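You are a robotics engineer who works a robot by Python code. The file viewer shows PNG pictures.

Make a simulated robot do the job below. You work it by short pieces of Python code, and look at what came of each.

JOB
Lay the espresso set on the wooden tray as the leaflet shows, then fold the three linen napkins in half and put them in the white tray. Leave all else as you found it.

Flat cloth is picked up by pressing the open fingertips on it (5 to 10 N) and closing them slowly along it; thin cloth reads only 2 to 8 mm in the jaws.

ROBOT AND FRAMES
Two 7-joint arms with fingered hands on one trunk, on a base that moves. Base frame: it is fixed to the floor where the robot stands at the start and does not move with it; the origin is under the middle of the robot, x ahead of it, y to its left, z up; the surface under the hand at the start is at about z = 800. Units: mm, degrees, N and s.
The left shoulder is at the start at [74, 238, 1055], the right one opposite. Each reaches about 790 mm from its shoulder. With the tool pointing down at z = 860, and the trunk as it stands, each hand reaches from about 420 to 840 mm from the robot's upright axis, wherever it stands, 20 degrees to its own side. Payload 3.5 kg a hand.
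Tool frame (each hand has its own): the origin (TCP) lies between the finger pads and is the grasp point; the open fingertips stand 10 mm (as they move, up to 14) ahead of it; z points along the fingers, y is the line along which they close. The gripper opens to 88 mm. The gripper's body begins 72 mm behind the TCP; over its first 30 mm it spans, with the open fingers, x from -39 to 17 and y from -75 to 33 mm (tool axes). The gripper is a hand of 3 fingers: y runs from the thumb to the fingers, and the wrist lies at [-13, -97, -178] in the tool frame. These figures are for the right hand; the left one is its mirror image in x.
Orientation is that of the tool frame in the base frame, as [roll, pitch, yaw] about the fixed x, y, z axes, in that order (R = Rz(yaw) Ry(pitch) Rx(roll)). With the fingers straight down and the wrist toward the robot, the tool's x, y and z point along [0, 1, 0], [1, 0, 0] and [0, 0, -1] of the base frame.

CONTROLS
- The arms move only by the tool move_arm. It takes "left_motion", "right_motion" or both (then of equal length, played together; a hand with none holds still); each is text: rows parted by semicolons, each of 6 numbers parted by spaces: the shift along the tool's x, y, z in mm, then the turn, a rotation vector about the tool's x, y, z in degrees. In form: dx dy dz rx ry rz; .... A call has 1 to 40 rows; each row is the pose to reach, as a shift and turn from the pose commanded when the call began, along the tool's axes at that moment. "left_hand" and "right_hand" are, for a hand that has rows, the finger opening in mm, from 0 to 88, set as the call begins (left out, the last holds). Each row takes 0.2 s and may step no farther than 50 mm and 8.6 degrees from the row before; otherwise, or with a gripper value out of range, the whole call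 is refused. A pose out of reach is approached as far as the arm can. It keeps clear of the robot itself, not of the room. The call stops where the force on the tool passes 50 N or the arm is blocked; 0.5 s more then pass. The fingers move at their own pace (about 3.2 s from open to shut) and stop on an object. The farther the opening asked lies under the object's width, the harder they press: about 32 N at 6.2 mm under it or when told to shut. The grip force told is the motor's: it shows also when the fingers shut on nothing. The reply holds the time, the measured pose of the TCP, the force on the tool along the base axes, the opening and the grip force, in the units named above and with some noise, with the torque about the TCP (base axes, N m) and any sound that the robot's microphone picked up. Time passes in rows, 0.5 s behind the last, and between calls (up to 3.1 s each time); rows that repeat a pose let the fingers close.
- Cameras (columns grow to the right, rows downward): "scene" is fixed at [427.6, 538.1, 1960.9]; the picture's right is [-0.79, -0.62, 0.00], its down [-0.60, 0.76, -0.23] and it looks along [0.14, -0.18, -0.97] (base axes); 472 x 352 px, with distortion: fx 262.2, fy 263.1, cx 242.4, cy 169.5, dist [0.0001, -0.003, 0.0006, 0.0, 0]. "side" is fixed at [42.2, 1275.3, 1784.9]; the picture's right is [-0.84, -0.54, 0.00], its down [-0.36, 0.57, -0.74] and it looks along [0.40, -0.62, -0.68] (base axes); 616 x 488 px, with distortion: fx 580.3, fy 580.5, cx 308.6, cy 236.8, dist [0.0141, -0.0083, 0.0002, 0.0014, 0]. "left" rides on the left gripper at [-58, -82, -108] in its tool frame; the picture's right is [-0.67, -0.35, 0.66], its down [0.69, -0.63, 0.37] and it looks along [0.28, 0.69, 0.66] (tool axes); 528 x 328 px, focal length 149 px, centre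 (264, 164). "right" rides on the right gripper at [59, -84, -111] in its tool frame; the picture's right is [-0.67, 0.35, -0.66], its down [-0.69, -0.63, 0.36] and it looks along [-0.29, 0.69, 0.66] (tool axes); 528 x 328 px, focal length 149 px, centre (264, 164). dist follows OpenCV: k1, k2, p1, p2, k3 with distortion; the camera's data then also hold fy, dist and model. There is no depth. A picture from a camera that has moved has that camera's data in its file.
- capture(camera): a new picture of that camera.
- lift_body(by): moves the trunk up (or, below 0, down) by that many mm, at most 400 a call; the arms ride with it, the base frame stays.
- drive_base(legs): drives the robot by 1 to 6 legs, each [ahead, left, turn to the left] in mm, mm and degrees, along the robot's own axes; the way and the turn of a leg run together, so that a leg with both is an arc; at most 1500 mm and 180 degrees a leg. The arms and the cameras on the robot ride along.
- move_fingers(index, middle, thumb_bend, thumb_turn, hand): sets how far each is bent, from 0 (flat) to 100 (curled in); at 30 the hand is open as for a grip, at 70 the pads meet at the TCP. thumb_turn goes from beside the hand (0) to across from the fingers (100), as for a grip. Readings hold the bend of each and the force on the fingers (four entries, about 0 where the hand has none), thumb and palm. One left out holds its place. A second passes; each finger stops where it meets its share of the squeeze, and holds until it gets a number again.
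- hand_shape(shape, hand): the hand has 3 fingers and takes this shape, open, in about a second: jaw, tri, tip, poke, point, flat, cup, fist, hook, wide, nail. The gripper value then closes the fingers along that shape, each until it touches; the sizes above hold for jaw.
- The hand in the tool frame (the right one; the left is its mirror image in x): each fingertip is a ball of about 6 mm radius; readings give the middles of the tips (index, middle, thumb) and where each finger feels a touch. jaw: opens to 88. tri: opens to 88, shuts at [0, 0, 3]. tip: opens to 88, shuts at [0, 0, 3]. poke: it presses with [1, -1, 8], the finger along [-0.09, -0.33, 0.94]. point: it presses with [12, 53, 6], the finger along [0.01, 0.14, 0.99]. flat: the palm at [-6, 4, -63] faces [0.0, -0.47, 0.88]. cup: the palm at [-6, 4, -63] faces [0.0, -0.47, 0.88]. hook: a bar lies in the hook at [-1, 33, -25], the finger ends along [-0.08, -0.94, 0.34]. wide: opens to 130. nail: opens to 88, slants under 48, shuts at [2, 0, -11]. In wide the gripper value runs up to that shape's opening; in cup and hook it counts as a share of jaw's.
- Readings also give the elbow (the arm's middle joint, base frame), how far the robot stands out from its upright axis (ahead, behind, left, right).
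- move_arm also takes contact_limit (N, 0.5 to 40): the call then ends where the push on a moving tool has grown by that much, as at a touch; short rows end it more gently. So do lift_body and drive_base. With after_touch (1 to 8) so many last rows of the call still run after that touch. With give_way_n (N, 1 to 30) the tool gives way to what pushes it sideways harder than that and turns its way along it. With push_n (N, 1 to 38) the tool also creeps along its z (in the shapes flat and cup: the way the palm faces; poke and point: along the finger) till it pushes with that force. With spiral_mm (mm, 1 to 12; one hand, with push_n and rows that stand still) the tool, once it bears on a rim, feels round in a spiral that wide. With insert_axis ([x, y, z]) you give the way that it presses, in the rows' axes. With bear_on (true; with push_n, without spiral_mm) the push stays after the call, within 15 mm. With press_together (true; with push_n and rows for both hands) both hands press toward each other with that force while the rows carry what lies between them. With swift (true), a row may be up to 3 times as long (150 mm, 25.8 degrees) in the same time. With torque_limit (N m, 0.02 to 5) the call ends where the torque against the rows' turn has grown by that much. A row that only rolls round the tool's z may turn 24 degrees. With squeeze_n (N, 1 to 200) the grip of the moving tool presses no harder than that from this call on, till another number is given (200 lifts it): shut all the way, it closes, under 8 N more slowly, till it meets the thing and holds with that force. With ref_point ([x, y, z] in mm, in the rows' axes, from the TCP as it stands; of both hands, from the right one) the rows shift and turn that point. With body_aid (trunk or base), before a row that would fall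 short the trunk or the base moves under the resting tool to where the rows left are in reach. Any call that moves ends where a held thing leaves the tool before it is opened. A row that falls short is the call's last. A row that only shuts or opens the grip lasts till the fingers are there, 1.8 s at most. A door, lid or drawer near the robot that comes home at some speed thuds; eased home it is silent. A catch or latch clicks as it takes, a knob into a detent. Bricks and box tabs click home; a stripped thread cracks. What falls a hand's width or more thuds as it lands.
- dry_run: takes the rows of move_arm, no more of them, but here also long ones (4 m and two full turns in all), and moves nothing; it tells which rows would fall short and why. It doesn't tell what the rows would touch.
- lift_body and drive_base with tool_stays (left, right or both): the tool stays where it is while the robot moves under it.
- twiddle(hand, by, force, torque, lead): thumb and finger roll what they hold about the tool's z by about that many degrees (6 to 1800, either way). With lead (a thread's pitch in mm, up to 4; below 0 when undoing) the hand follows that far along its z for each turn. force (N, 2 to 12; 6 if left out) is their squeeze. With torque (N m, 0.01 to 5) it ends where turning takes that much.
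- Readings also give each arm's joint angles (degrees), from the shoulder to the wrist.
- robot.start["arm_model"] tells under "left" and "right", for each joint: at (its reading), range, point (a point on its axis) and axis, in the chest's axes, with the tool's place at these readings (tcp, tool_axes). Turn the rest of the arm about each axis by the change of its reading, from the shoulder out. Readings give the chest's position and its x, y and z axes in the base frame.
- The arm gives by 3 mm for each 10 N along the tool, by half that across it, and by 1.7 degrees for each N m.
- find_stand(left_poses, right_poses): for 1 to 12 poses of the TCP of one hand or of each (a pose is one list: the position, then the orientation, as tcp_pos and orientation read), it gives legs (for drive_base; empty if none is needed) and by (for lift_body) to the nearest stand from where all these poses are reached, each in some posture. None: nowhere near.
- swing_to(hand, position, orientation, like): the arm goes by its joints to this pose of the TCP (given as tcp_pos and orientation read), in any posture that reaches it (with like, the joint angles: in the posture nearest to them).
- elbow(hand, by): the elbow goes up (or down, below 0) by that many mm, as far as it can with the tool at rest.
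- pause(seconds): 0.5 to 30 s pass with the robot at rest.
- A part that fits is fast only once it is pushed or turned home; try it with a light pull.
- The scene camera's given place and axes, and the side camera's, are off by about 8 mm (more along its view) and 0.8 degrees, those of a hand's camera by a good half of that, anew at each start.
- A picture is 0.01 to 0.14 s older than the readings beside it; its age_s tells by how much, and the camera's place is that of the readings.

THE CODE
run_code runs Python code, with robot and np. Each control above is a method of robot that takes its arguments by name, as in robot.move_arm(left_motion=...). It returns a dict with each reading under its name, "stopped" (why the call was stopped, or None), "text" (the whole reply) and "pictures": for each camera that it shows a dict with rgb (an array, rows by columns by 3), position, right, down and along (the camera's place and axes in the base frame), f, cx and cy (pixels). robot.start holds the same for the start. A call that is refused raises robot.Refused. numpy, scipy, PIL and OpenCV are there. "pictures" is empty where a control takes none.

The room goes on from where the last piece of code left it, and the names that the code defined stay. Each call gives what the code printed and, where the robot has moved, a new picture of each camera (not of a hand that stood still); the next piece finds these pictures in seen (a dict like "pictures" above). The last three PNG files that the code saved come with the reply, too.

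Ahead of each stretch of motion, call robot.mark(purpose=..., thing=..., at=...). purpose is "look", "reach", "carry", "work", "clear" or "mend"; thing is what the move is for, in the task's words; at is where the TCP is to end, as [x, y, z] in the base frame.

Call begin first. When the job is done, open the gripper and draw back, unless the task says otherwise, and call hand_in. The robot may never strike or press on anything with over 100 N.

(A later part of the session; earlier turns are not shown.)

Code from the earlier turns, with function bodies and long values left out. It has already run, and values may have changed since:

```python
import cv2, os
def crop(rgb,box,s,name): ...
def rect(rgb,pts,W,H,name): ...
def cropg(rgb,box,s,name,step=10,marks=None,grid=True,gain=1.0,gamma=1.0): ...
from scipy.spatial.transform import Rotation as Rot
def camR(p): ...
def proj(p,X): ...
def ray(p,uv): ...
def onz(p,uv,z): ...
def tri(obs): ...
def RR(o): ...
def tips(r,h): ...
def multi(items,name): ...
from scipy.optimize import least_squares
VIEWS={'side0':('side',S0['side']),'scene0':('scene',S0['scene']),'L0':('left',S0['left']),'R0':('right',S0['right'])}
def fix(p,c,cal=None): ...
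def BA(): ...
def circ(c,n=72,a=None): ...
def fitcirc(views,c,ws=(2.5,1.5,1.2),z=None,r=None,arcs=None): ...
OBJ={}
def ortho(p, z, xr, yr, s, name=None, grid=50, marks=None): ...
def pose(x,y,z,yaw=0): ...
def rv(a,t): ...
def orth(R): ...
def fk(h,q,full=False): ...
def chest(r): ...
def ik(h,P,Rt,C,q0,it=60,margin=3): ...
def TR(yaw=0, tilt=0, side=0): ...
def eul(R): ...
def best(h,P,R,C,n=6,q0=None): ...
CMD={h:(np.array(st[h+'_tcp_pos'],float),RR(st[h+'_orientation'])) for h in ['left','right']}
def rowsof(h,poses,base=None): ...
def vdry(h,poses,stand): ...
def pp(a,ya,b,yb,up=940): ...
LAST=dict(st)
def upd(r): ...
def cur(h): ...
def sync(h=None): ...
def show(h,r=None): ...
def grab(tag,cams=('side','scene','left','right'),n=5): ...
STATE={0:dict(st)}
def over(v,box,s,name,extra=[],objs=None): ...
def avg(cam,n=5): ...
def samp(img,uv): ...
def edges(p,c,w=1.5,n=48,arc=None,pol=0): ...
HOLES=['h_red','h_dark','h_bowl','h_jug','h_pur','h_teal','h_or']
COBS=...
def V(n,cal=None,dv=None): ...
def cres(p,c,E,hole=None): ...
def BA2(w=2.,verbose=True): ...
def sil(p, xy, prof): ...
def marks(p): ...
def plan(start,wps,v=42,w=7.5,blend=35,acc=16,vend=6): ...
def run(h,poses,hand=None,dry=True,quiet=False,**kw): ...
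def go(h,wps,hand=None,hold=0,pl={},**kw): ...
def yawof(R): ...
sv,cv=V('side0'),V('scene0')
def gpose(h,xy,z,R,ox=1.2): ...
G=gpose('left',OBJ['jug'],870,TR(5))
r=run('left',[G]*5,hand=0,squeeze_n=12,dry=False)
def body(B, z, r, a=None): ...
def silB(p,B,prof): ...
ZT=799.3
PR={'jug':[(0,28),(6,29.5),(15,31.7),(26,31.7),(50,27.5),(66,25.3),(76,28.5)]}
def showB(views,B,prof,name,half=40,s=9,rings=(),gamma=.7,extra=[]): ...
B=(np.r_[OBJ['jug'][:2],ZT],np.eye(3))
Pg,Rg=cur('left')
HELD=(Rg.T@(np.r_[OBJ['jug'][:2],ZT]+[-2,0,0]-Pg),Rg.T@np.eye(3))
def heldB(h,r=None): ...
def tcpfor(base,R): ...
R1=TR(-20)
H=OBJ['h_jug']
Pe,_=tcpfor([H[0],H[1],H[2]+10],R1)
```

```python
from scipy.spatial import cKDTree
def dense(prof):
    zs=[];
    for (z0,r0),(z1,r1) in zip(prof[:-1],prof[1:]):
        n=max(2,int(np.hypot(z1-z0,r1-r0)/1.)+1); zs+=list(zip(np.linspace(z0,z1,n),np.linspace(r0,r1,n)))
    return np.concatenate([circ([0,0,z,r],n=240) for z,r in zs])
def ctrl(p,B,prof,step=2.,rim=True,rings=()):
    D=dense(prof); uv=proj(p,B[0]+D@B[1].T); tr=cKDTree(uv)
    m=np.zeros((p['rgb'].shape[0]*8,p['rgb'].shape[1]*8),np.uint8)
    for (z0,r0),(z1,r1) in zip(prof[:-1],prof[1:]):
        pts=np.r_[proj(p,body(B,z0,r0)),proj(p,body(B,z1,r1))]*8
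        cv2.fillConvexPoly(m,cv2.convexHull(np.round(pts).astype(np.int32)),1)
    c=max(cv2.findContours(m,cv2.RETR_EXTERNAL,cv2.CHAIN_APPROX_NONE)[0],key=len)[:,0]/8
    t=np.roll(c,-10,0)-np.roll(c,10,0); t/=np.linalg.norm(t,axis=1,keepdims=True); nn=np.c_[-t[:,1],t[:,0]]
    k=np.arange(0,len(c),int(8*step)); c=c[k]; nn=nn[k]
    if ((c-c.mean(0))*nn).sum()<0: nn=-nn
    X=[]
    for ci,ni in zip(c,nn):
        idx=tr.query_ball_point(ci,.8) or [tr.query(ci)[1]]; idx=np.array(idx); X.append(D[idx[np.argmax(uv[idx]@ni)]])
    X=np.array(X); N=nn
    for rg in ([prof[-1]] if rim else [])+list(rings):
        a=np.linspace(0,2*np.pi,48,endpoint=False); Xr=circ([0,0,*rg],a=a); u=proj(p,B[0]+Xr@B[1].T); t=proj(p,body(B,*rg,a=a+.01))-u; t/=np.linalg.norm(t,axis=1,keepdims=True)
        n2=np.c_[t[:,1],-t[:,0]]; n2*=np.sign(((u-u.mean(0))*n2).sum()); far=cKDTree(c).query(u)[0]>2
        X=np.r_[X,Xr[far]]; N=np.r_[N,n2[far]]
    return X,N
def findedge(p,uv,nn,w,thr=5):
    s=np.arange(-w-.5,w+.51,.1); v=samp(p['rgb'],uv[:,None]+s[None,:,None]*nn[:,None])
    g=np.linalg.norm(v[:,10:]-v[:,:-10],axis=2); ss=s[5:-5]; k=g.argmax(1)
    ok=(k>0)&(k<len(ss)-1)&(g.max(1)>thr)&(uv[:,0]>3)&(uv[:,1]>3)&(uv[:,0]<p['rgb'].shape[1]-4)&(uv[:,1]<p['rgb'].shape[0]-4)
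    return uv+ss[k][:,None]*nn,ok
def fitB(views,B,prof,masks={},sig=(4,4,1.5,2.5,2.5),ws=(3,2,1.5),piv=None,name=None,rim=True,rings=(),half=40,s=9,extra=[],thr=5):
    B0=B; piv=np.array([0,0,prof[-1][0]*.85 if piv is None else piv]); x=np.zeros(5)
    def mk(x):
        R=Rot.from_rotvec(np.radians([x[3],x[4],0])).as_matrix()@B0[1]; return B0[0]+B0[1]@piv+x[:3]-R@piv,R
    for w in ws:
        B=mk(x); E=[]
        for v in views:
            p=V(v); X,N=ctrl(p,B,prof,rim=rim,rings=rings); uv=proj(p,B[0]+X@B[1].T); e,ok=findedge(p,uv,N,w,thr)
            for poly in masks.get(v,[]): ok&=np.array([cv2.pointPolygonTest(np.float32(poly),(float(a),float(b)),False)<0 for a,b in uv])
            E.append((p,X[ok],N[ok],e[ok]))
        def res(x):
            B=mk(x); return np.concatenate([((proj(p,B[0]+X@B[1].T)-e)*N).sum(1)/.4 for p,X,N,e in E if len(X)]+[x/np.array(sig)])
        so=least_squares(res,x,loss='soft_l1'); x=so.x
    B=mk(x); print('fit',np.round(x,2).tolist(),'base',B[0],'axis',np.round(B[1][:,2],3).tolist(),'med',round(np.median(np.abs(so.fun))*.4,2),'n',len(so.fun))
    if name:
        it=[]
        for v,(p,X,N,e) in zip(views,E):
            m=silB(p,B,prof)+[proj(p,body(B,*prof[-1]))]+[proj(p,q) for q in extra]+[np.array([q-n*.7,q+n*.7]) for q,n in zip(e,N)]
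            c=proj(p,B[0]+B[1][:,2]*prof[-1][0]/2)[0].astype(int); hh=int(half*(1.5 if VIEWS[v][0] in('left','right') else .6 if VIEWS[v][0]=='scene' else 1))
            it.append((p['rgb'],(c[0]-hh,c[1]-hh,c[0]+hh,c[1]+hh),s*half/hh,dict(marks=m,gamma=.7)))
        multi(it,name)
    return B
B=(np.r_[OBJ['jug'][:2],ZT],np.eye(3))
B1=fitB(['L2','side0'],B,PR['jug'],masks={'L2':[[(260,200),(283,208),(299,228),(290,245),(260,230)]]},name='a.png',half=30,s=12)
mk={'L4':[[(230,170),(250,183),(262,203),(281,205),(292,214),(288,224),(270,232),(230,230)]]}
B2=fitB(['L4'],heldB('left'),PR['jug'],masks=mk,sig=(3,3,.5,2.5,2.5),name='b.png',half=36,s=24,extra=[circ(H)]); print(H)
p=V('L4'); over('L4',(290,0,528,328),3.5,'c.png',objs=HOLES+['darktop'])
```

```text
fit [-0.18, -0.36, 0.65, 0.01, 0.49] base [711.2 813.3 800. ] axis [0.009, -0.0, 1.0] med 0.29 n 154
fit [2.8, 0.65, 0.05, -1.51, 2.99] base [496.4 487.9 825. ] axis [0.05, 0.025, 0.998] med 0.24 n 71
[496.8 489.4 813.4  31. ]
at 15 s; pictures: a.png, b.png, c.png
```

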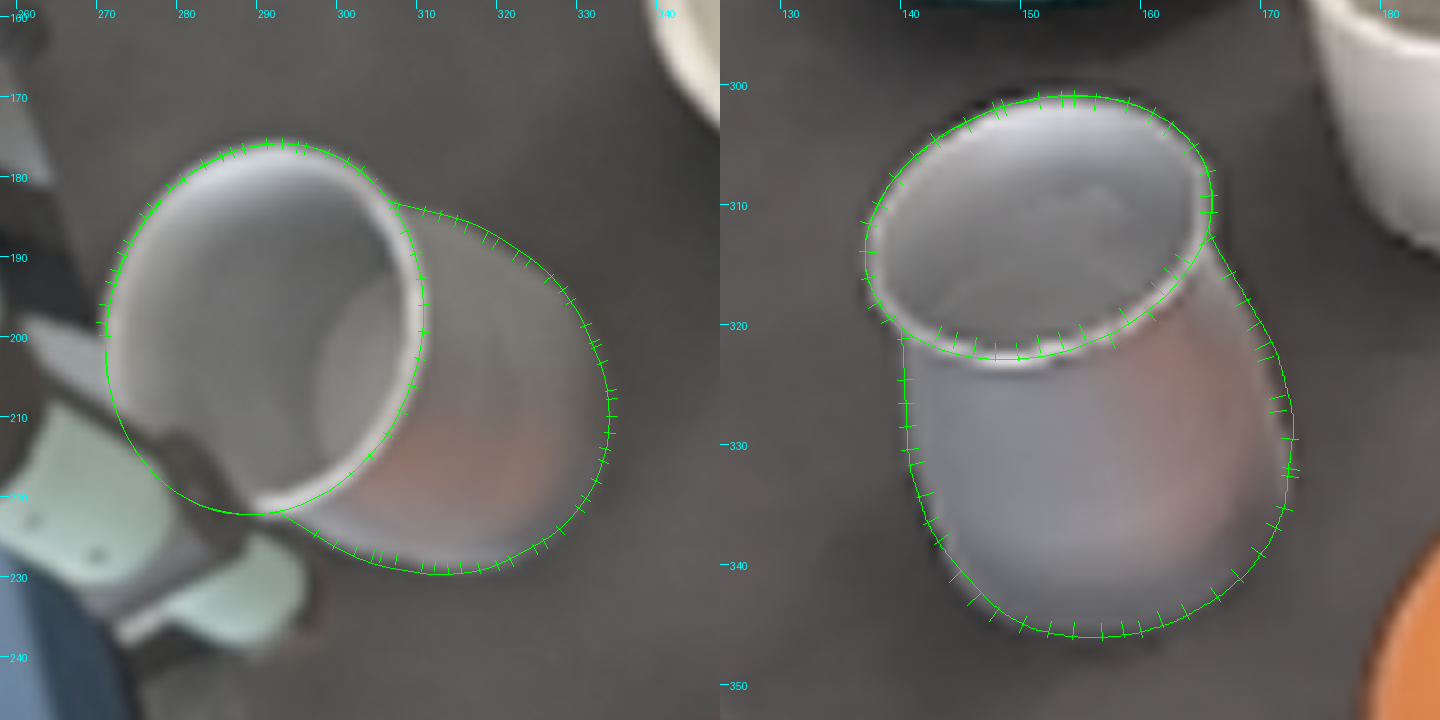

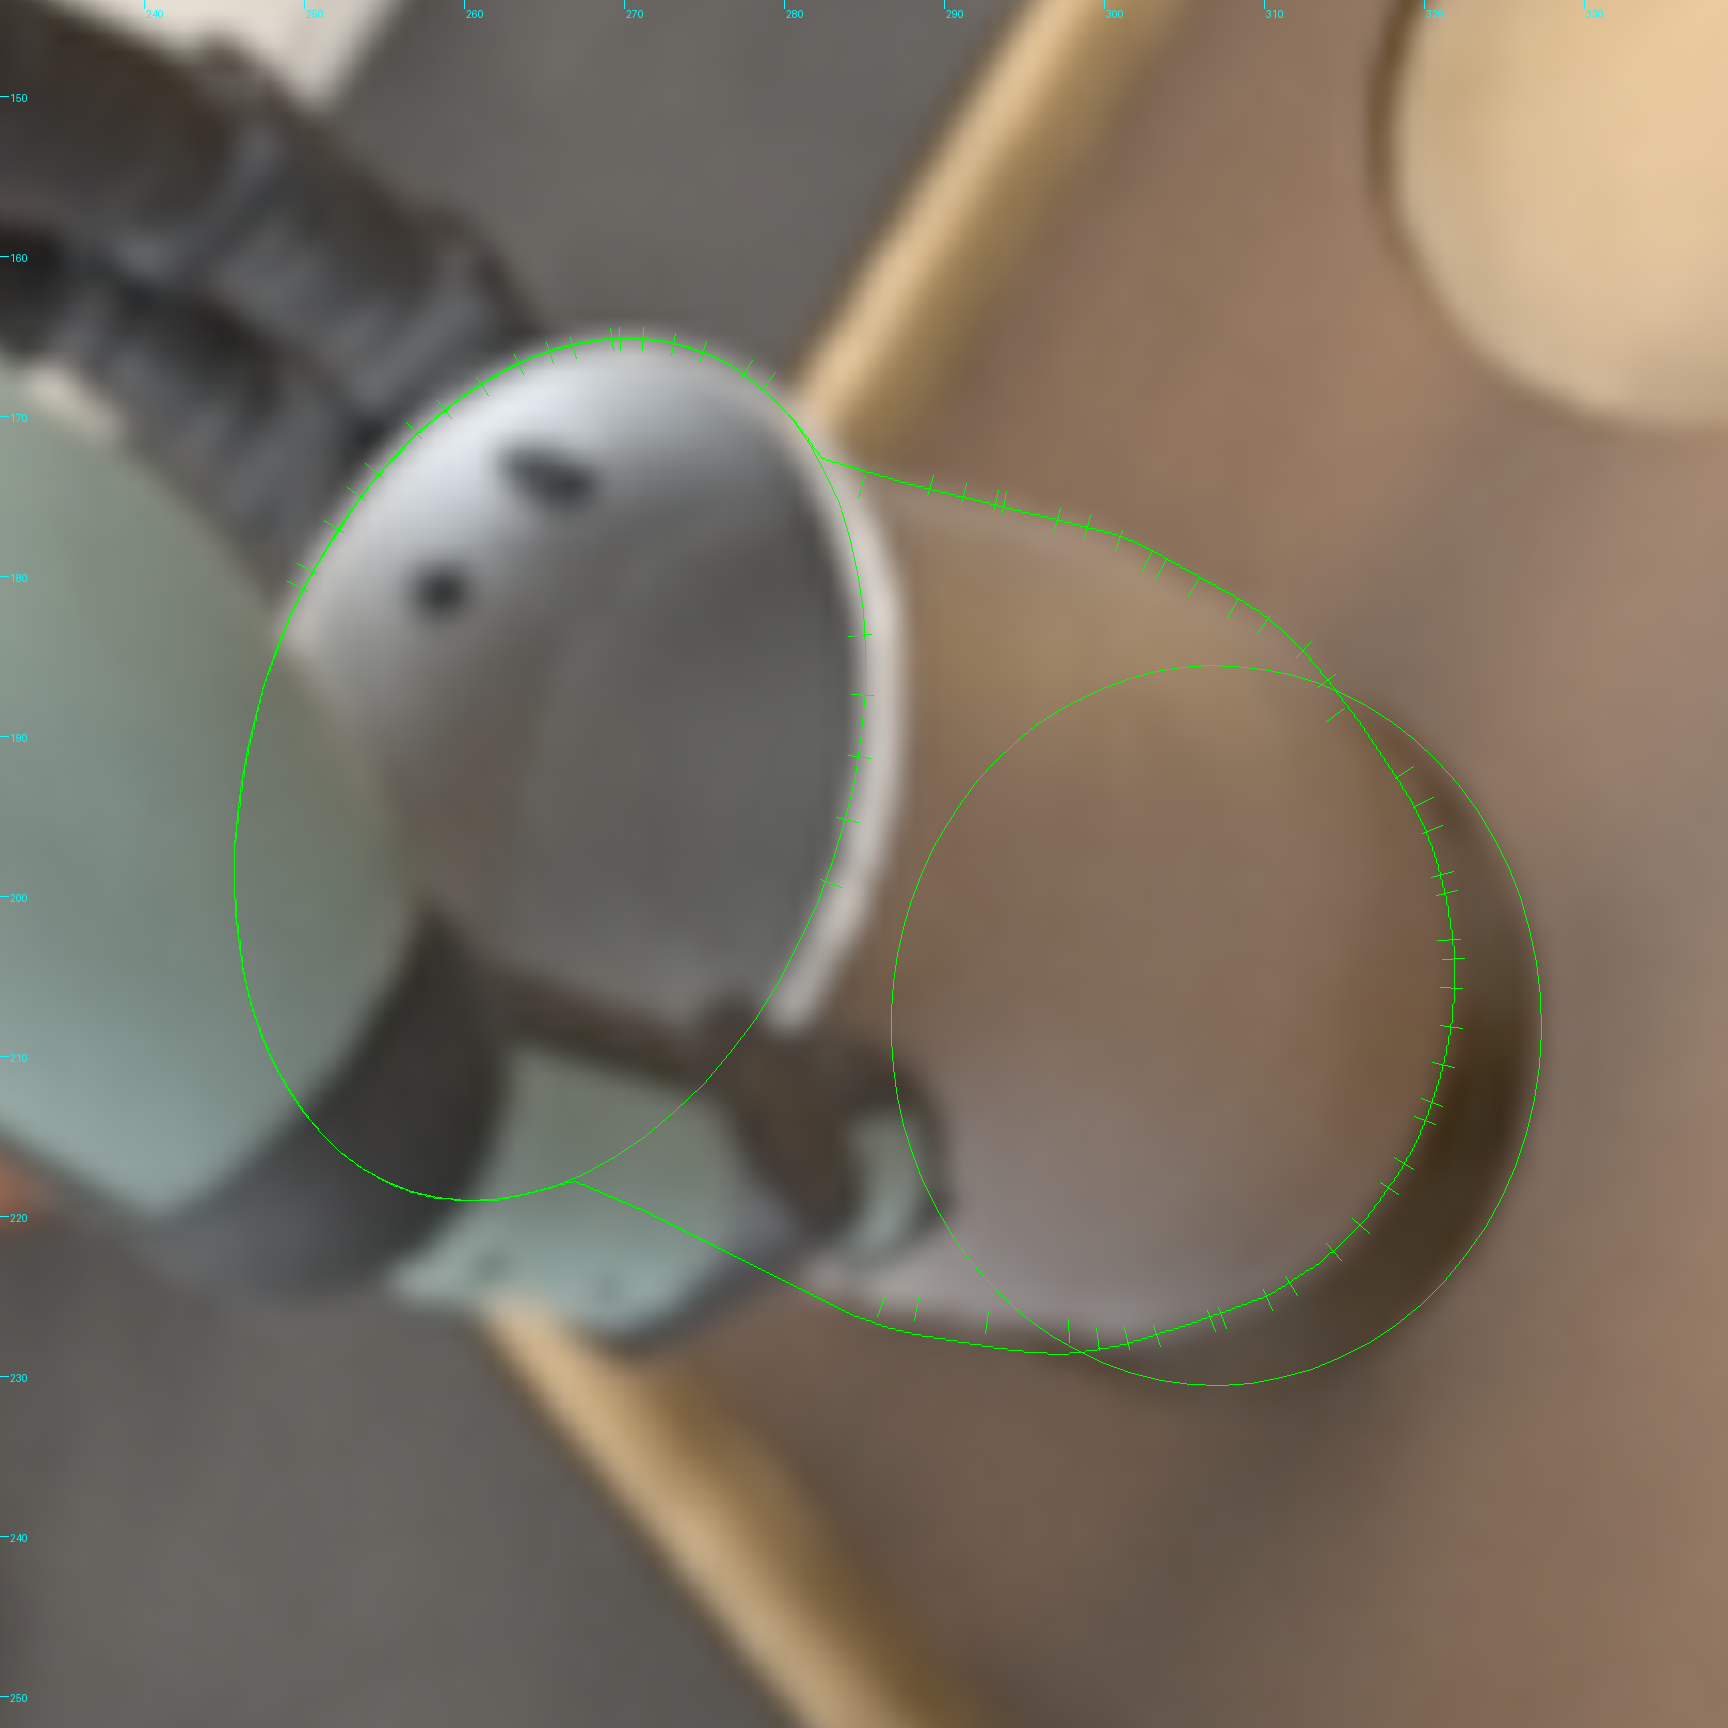

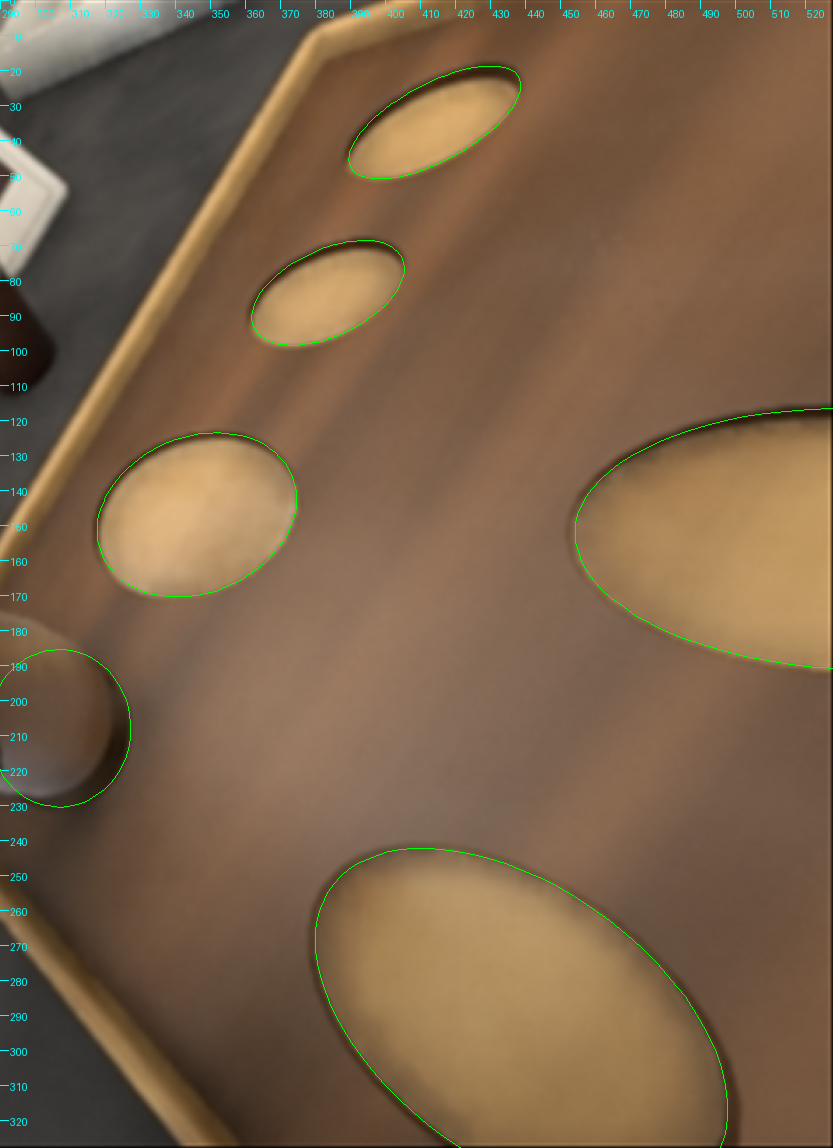

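```python
for n in ['h_red','h_dark','h_bowl','h_teal','h_or']: COBS[n].append('L4')
BA2(1.5)
def findedge(p,uv,nn,w,thr=5,pol=None):
    s=np.arange(-w-.5,w+.51,.1); v=samp(p['rgb'],uv[:,None]+s[None,:,None]*nn[:,None])
    d=v[:,10:]-v[:,:-10]; g=np.linalg.norm(d,axis=2)
    if pol is not None: g=np.where((pol[:,None]*d.sum(2))>0,0,g)   # pol=+1: brighter inside
    ss=s[5:-5]; k=g.argmax(1)
    ok=(k>0)&(k<len(ss)-1)&(g.max(1)>thr)&(uv[:,0]>3)&(uv[:,1]>3)&(uv[:,0]<p['rgb'].shape[1]-4)&(uv[:,1]<p['rgb'].shape[0]-4)
    return uv+ss[k][:,None]*nn,ok
def fitB(views,B,prof,masks={},sig=(4,4,1.5,2.5,2.5),ws=(3,2,1.5),piv=None,name=None,rim=True,rings=(),half=40,s=9,extra=[],thr=5,rimpol=1,pol=0):
    B0=B; piv=np.array([0,0,prof[-1][0]*.85 if piv is None else piv]); x=np.zeros(5)
    def mk(x):
        R=Rot.from_rotvec(np.radians([x[3],x[4],0])).as_matrix()@B0[1]; return B0[0]+B0[1]@piv+x[:3]-R@piv,R
    for w in ws:
        B=mk(x); E=[]
        for v in views:
            p=V(v); X,N=ctrl(p,B,prof,rim=rim,rings=rings); uv=proj(p,B[0]+X@B[1].T); e,ok=findedge(p,uv,N,w,thr,np.where(X[:,2]>prof[-1][0]-.5,rimpol,pol))
            for poly in masks.get(v,[]): ok&=np.array([cv2.pointPolygonTest(np.float32(poly),(float(a),float(b)),False)<0 for a,b in uv])
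            E.append((p,X[ok],N[ok],e[ok]))
        def res(x):
            B=mk(x); return np.concatenate([((proj(p,B[0]+X@B[1].T)-e)*N).sum(1)/.4 for p,X,N,e in E if len(X)]+[x/np.array(sig)])
        so=least_squares(res,x,loss='soft_l1'); x=so.x
    B=mk(x); print('fit',np.round(x,2).tolist(),'base',B[0],'axis',np.round(B[1][:,2],3).tolist(),'med',round(np.median(np.abs(so.fun))*.4,2),'n',len(so.fun))
    if name:
        it=[]
        for v,(p,X,N,e) in zip(views,E):
            m=silB(p,B,prof)+[proj(p,body(B,*prof[-1]))]+[proj(p,q) for q in extra]+[np.array([q-n*.7,q+n*.7]) for q,n in zip(e,N)]
            c=proj(p,B[0]+B[1][:,2]*prof[-1][0]/2)[0].astype(int); hh=int(half*(1.5 if VIEWS[v][0] in('left','right') else .6 if VIEWS[v][0]=='scene' else 1))
            it.append((p['rgb'],(c[0]-hh,c[1]-hh,c[0]+hh,c[1]+hh),s*half/hh,dict(marks=m,gamma=.7)))
        multi(it,name)
    return B
PR['jug']=[(0,28),(6,29.5),(15,31.7),(26,31.2),(50,27.5),(66,25.3),(76,28.5)]
B1=fitB(['L2','side0'],B,PR['jug'],masks={'L2':[[(260,200),(283,208),(299,228),(290,245),(260,230)]]})
H=OBJ['h_jug']
B2=fitB(['L4'],heldB('left'),PR['jug'],masks=mk,sig=(3,3,.5,2.5,2.5),name='b.png',half=36,s=12,extra=[circ(H)]); print(H)
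```

```text
side [4.53, 1.5, 4.51, 0.55, 0.32, 0.0]
scene [-2.1, -5.58, 2.52, 0.4, 0.33, -0.33]
left [-0.99, 0.45, -14.06, -0.25, -0.23, 0.12]
right [-0.55, 4.4, -2.98, -0.02, -0.13, -0.38]
zt 799.0461741548104 hd 4.184822469257551 rms 0.39831274433099845
h_red [493.7 214.7 813.6  23.4]
h_dark [494.6 289.6 813.6  23.5]
h_bowl [495.7 389.3 813.6  36.1]
h_jug [496.9 489.4 813.5  31. ]
h_pur [370.8 230.9 813.6  31. ]
h_teal [372.4 356.  813.6  31. ]
h_or [373.4 480.8 813.7  31. ]
s_teal [825.7 702.3 821.7  55.3]
s_or [589.4 797.7 821.7  55.1]
s_pur [400.  787.2 821.7  55. ]
lid [613.1 678.7 812.2  35.9]
L0 [-0.34, 0.12, -0.16, -0.0, 0.03, 0.03]
R0 [-0.05, -0.03, -0.03, -0.01, -0.01, 0.0]
L1 [-0.13, 0.05, 0.12, 0.01, -0.0, 0.01]
R1 [0.03, 0.1, 0.02, 0.0, 0.0, -0.01]
L2 [0.04, -0.14, -0.33, 0.02, -0.01, -0.01]
L4 [0.47, -0.02, 0.35, -0.05, -0.03, -0.02]
side0 [-0.1  0.3]; side0 [ 0.1 -0.5]; side0 [ 0.2 -0.2]; side0 [ 0.5 -0. ]; scene0 [0.4 0.3]; scene0 [-0.  -0.3]; R0 [-0.6  0.2]; R0 [ 0.1 -0.5]; L0 [-0.   0.2]; L0 [0.7 0.2]; side1 [-0.6 -0.5]; side1 [-0.1 -0.4]; side1 [ 0. -0.]; side1 [0.5 0.1]; fit [-0.09, -0.36, -0.15, -0.31, 0.04] base [711.8 812.9 799.2] axis [0.001, 0.005, 1.0] med 0.2 n 158
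fit [0.6, -0.46, 0.08, -1.31, 0.78] base [496.7 487.  825. ] axis [0.011, 0.022, 1.0] med 0.16 n 77
[496.9 489.4 813.5  31. ]
at 15 s; pictures: b.png
```

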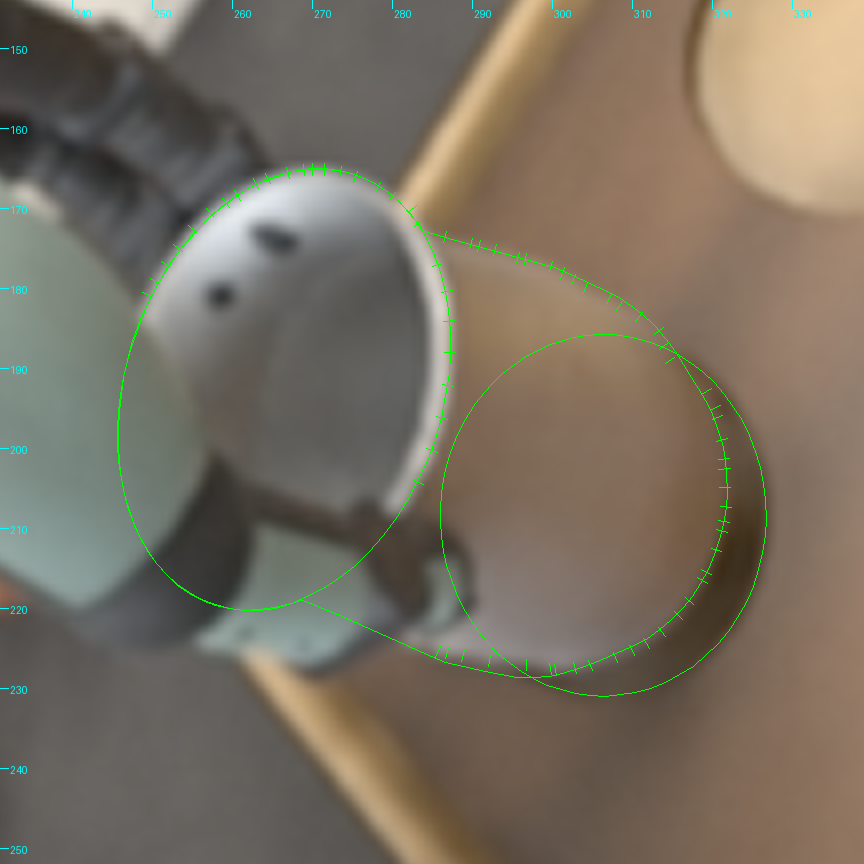

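```python
def lower(h,dxy,dz,first=5,lim=5,step=3.,R=None):
    sync(h); P,R0=CMD[h]; R=R0 if R is None else R
    ps=[(P+[dxy[0],dxy[1],-first],R)]
    n=int(np.ceil((dz-first)/step))
    for z in np.linspace(first,dz,n+1)[1:]: ps.append((P+[dxy[0],dxy[1],-z],R))
    r=run(h,ps,contact_limit=lim); print(LAST[h+'_fingertips'],LAST.get(h+'_touch')); return r
lower('left',(0.2,1.9),17.2)
```

```text
left t 16.6 pos [498.2, 488.9, 878.5] ori [179.9, -0.1, 70.0] F [-0.4, 0.9, -1.0] gap 44.2 gF 12.1 elbow [370.0, 809.0, 981.0] stop None
   ['left_touch: [[-2.7, 22.3, 3.7], [8.3, 23.6, 2.2], [-0.1, -28.6, 0.0]]', "left joints allow a turn about the tool's z of: [130.0, -50.0]"]
[[-4.0, 26.2, 3.1], [8.9, 27.2, 2.6], [0.6, -31.4, 3.0]] [[-2.7, 22.3, 3.7], [8.3, 23.6, 2.2], [-0.1, -28.6, 0.0]]
at 17 s; pictures: scene, left, side
```

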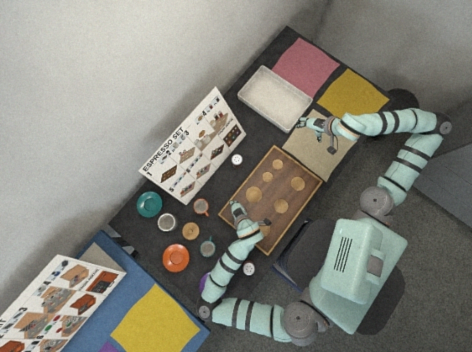

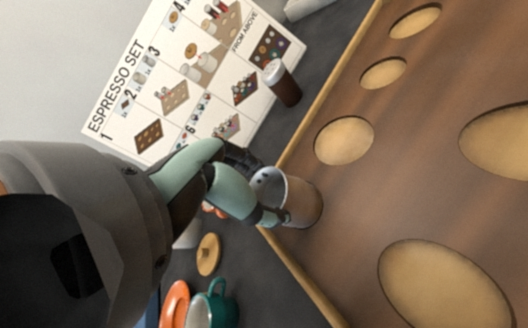

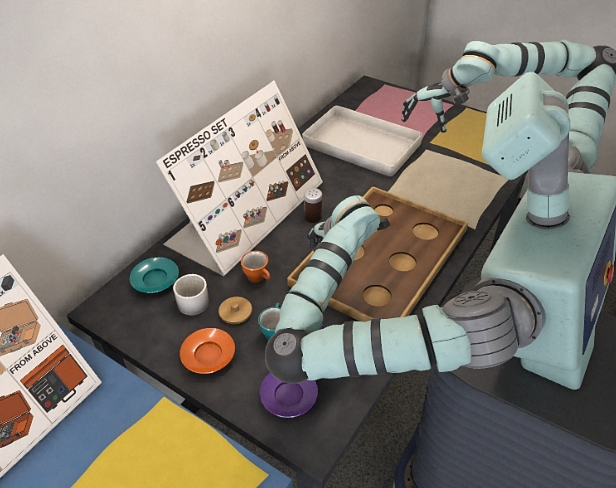

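```python
def sethold(h,B,tag):
    global HELD
    r=STATE[tag]; P,R=np.array(r[h+'_tcp_pos']),RR(r[h+'_orientation']); HELD=(R.T@(B[0]-P),R.T@B[1])
sethold('left',B2,4)
grab(5,('left',))
mk['L5']=mk['L4']
print(heldB('left')[0])
B3=fitB(['L5'],heldB('left'),PR['jug'],masks=mk,sig=(3,3,2,2.5,2.5),name='b.png',half=36,s=12,extra=[circ(H)]); print(H)
multi([(V(v)['rgb'],(235,150,340,245),7,dict(gamma=.7)) for v in ['L4','L5']],'a.png')
```

```text
[496.9 489.1 807.6]
fit [-0.89, 0.75, 0.86, -1.65, 0.2] base [495.8 488.  808.5] axis [0.015, 0.051, 0.999] med 0.26 n 78
[496.9 489.4 813.5  31. ]
at 17 s; pictures: b.png, a.png
```

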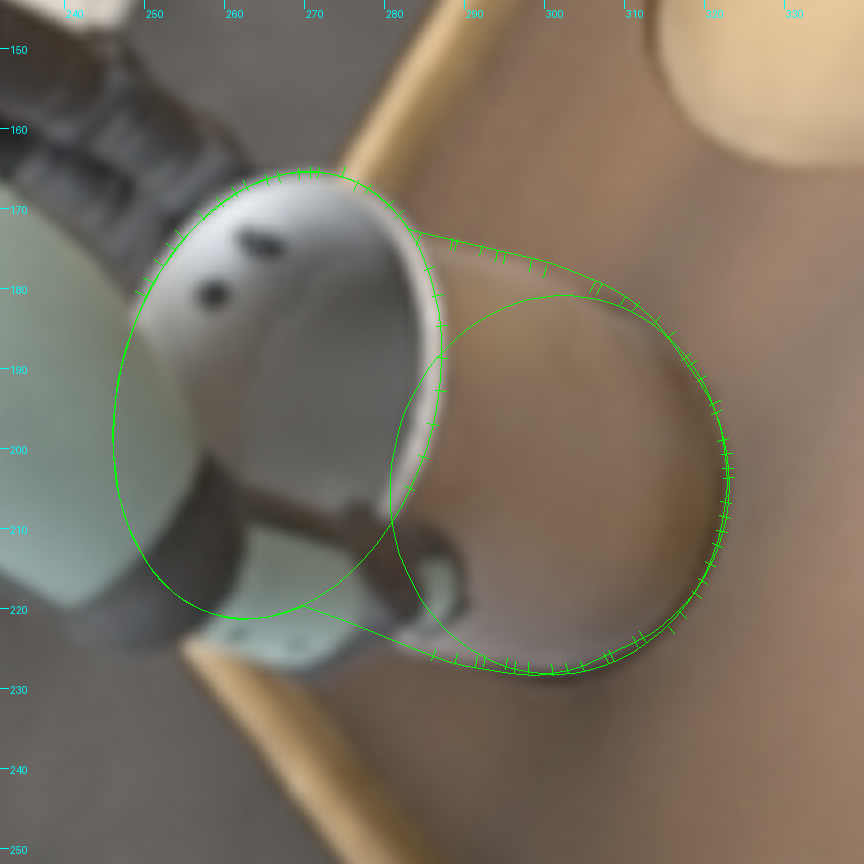

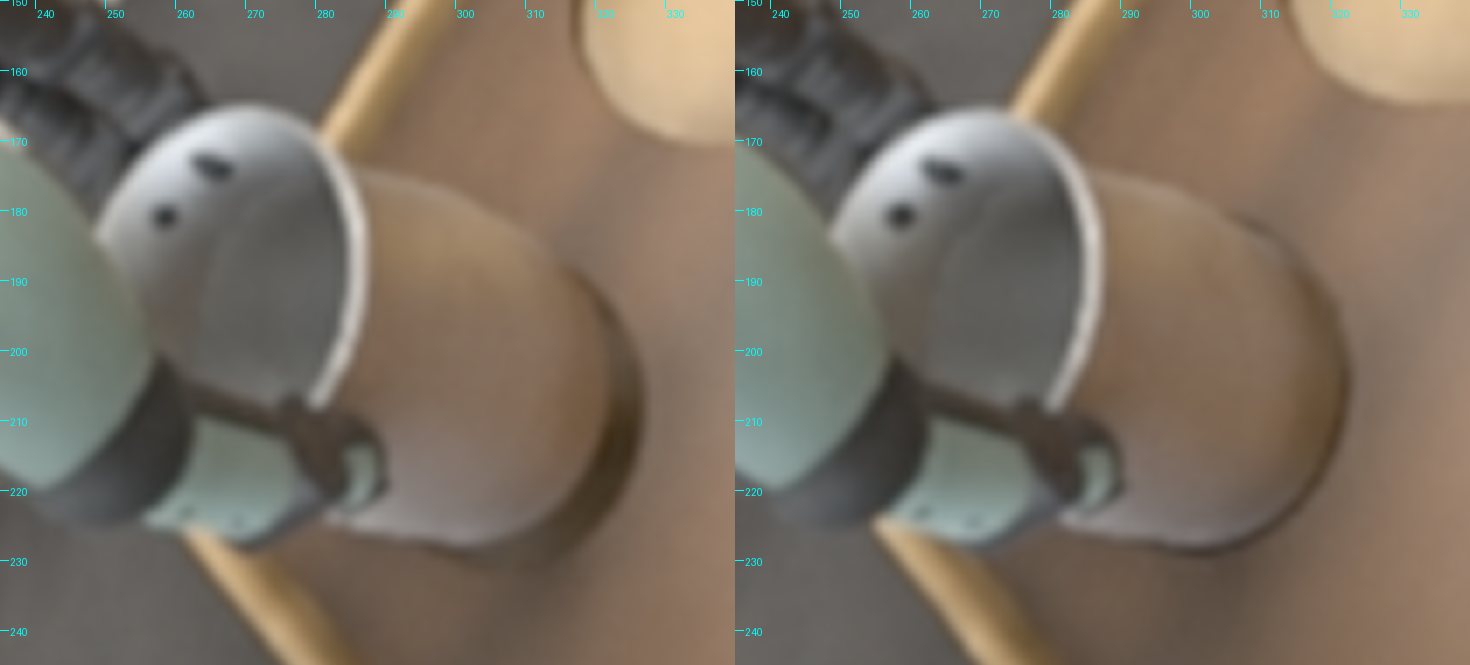

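```python
P,R=CMD['left']
run('left',[(P+[0,0,-1.2],R),(P+[0,0,-2.4],R),(P+[0,0,-2.4],R),(P+[0,0,-2.4],R)],contact_limit=5)
print(LAST['left_fingertips'],LAST.get('left_touch'))
```

```text
left t 17.6 pos [497.8, 488.2, 877.2] ori [180.0, -0.1, 70.0] F [0.3, 0.9, 1.1] gap 44.4 gF 11.9 elbow [370.0, 808.0, 980.0] stop None
   ['left_mean force: [0.3, 0.87, 1.07]', 'left_touch: [[-3.4, 23.0, 1.9], [7.9, 22.3, 2.0], [0.3, -28.4, 0.1]]', 'right_mean force: [0.28, -0.45, -0.54]', "left joints allow a turn about the tool's z of: [130.0, -50.0]"]
[[-4.0, 26.2, 3.1], [8.9, 27.2, 2.6], [0.6, -31.4, 3.0]] [[-3.4, 23.0, 1.9], [7.9, 22.3, 2.0], [0.3, -28.4, 0.1]]
at 18 s; pictures: scene, side
```

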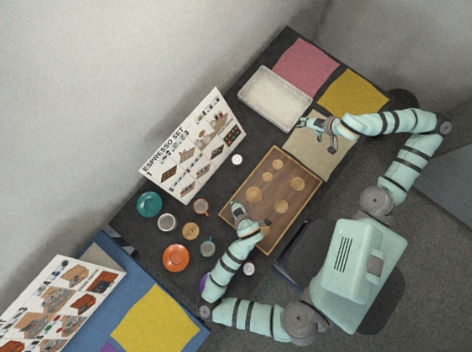

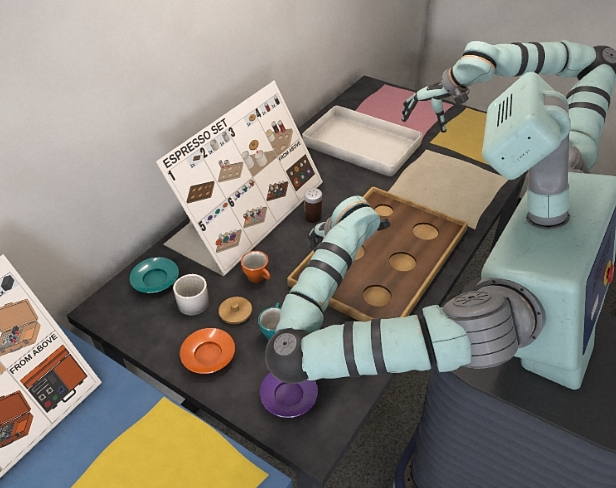

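```python
def release(h,opening,thing):
    robot.mark(purpose='clear',thing=thing,at=[round(float(v)) for v in CMD[h][0]+[0,0,50]])
    return run(h,[CMD[h]],hand=opening,dry=False)
release('left',72,'milk jug')
P,R=CMD['left']
robot.mark(purpose='reach',thing='sugar bowl',at=[708,707,851])
G=gpose('left',OBJ['bowl'],895,TR(0))
go('left',[(P+[0,0,58],R),([G[0][0]-25,G[0][1]-25,925],TR(0)),G],hand=88)
grab(6,('left','side','scene'))
PR['bowl']=[(0,32),(3,34.5),(7,35.5),(59,35.5)]
Bb=fitB(['L6'],(np.r_[OBJ['bowl'][:2],ZT],np.eye(3)),PR['bowl'],sig=(3,3,.3,.2,.2),name='a.png',half=40,s=10,pol=1)
Bj=fitB(['side6','scene6'],(np.r_[H[:2],808],np.eye(3)),PR['jug'],sig=(3,3,3,2,2),name='b.png',half=30,s=12,extra=[circ(H)])
```

```text
left t 19.0 pos [497.9, 489.0, 875.9] ori [179.9, -0.1, 70.0] F [-0.1, 0.6, 0.0] gap 71.6 gF 0.0 elbow [369.0, 809.0, 979.0] stop None
   ['left_mean force: [-0.01, 0.52, 0.55]', 'right_mean force: [0.28, -0.46, -0.55]', "left joints allow a turn about the tool's z of: [130.0, -50.0]"]
left t 21.9 pos [708.2, 706.9, 893.3] ori [-179.8, 0.3, 89.9] F [0.4, -0.6, 0.0] gap 82.1 gF 0.0 elbow [356.0, 833.0, 992.9] stop None
   ["left joints allow a turn about the tool's z of: [70.0, -90.0]"]
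fit [0.18, 0.14, -0.38, 0.16, -0.03] base [708.2 708.3 798.9] axis [-0.001, -0.003, 1.0] med 0.12 n 84
fit [3.55, -6.1, -8.4, -2.45, -0.76] base [501.3 480.6 799.7] axis [-0.013, 0.043, 0.999] med 0.41 n 75
at 22 s; pictures: scene, left, side, a.png, b.png
```

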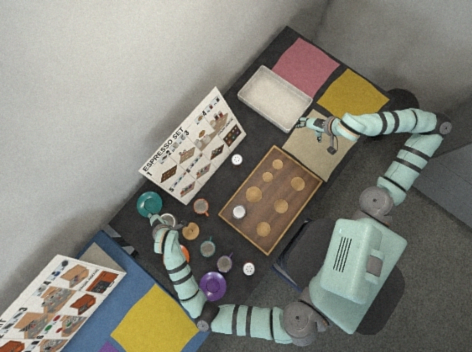

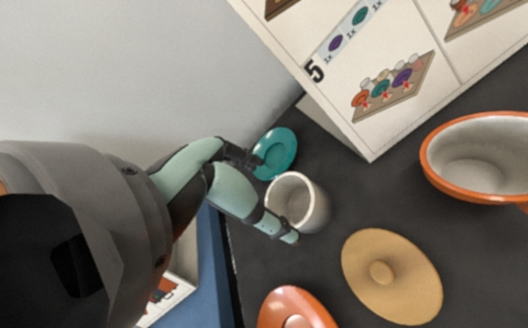

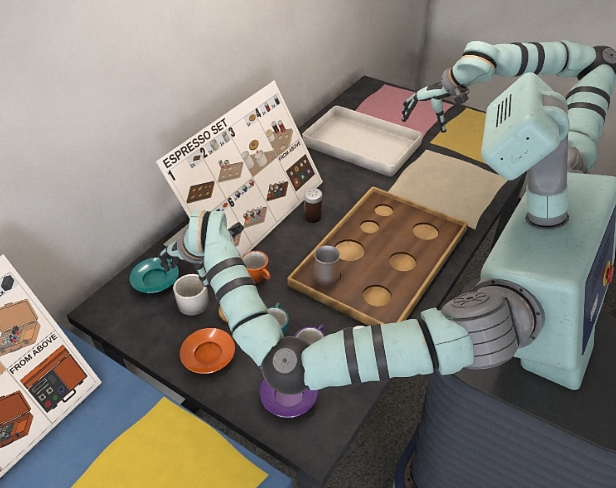

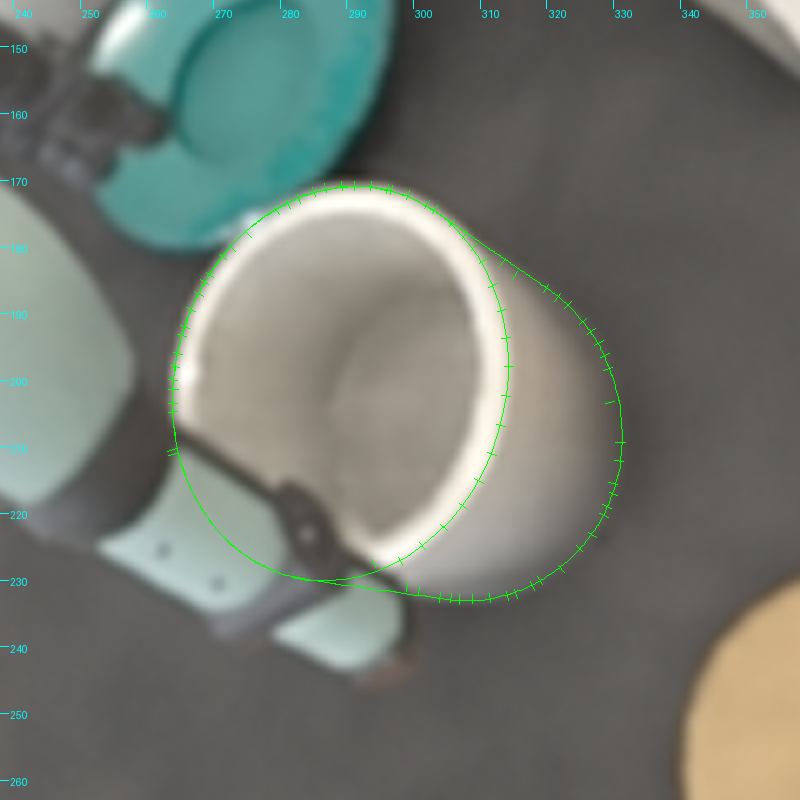

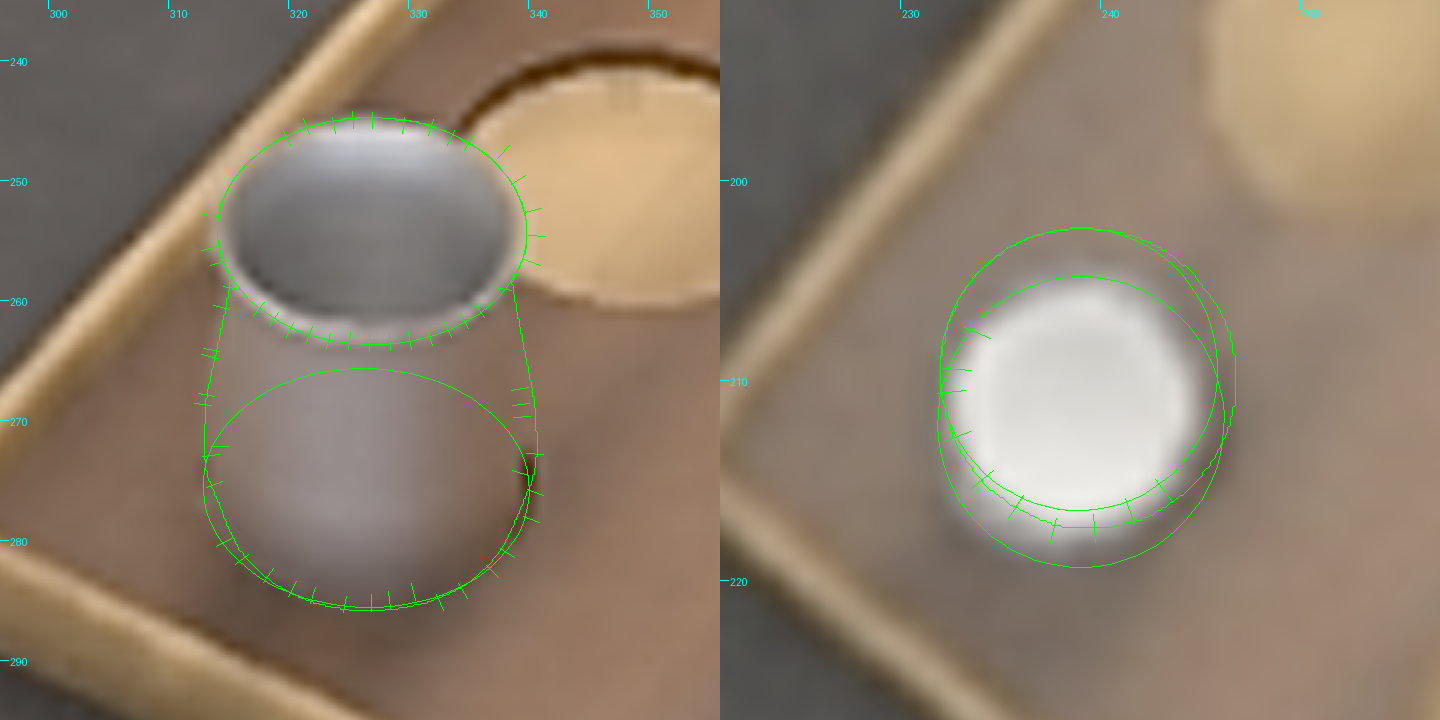

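```python
showB(['side6','scene6'],(np.r_[H[:2],808],np.eye(3)),PR['jug'],'b.png',half=28,s=13)
p=V('L6'); cropg(p['rgb'],(200,120,350,270),6,'a.png',marks=list(proj(p,tips(LAST,'left'))),gamma=.7)
print(LAST['left_fingertips'],LAST['left_bend'])
```

```text
[[-5.5, 46.0, 2.6], [8.6, 49.6, 4.0], [-1.3, -49.9, 1.3]] [33.0, 30.0, 34.0, 97.0]
at 22 s; pictures: b.png, a.png
```

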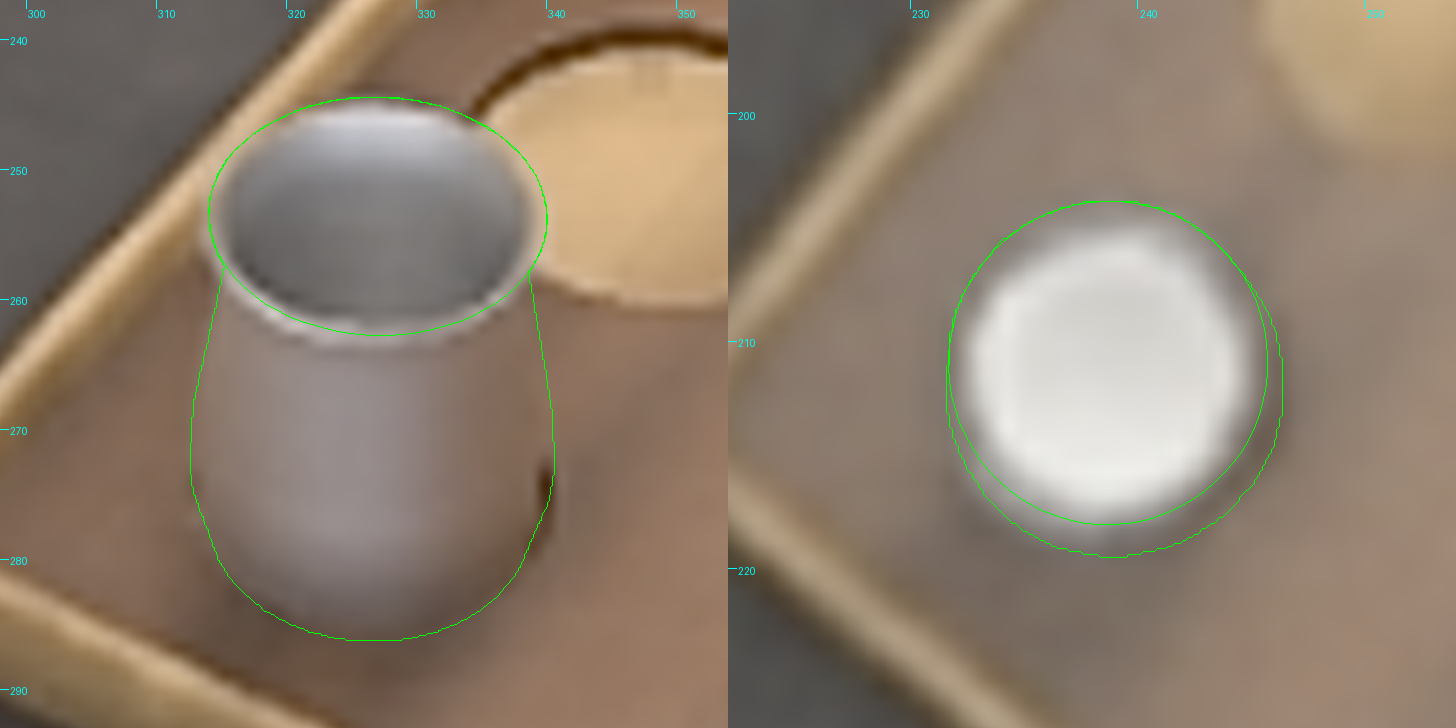

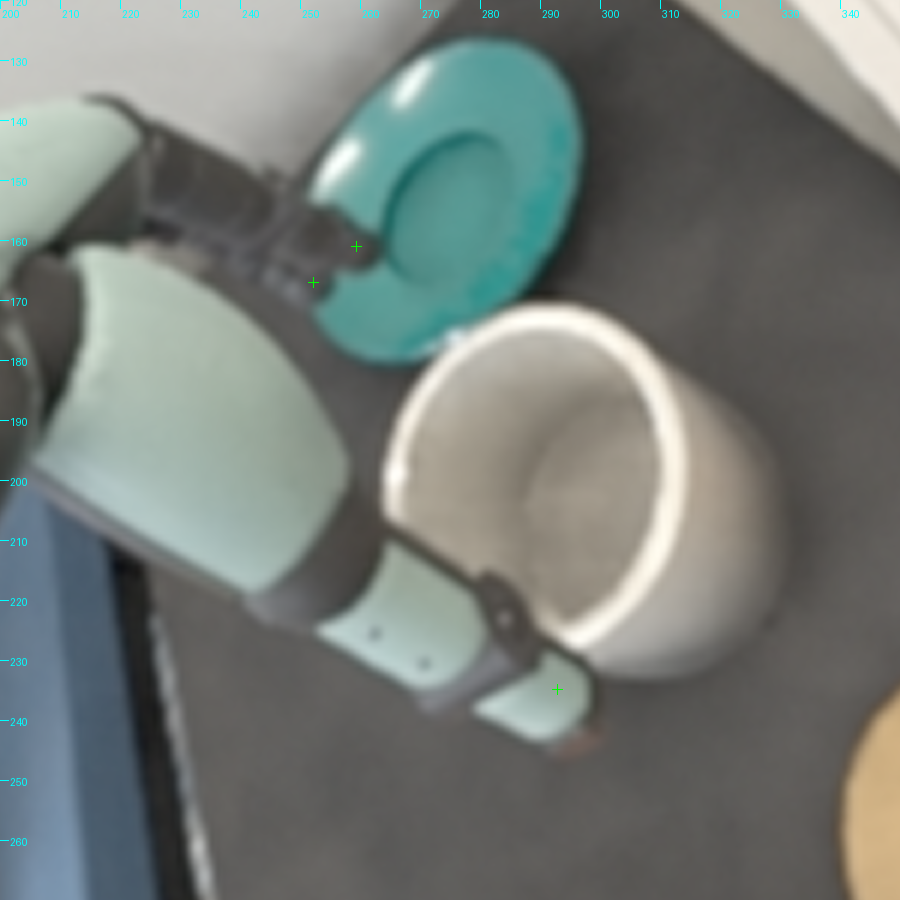

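```python
def gpose(h,xy,z,R,ox=1.2,oy=-1.7):
    return np.r_[xy[:2],z]-R[:,0]*(ox if h=='left' else -ox)-R[:,1]*oy,R
def grip(h,G,sq=12,v=22,hand=None):
    sync(h); go(h,[G],pl=dict(v=v),hand=hand)
    r=run(h,[G],hand=0,squeeze_n=sq,dry=False); print(LAST[h+'_fingertips'],LAST[h+'_finger forces']); return r
OBJ['bowl'][:2]=Bb[0][:2]
G=gpose('left',OBJ['bowl'],850,TR(0))
grip('left',G,14)
grab(7,('left',))
mk['L7']=[[(200,140),(240,165),(260,190),(262,203),(283,210),(296,220),(296,232),(270,240),(200,230)]]
Bb2=fitB(['L7'],(np.r_[OBJ['bowl'][:2],ZT-.3],np.eye(3)),PR['bowl'],masks=mk,sig=(3,3,.3,1,1),name='a.png',half=40,s=10,pol=1)
```

```text
left t 23.1 pos [709.7, 707.4, 849.9] ori [179.9, -0.1, 89.9] F [1.1, -0.3, 0.6] gap 82.1 gF 0.0 elbow [351.0, 832.0, 972.0] stop None
   ["left joints allow a turn about the tool's z of: [70.0, -90.0]"]
left t 25.0 pos [709.8, 707.5, 850.2] ori [-180.0, -0.1, 89.9] F [1.1, 1.2, 0.2] gap 68.7 gF 14.2 elbow [351.0, 832.0, 972.0] stop None
   ['left_mean force: [0.96, 0.1, 0.45]', 'left_touch: [[-4.7, 33.9, -7.6], [7.6, 32.8, 2.4], [-0.7, -34.1, 2.9]]', 'right_mean force: [-0.04, -0.31, -0.48]', "left joints allow a turn about the tool's z of: [70.0, -90.0]"]
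[[-4.9, 40.6, 5.3], [9.7, 37.5, 3.2], [-1.2, -38.8, 3.1]] [5.5, 5.7, 0.1, 0.1, 11.4, 0.0]
fit [2.52, -0.44, -0.1, 0.24, 0.07] base [710.7 708.1 798.9] axis [0.001, -0.004, 1.0] med 0.14 n 70
at 25 s; pictures: scene, left, side, a.png
```

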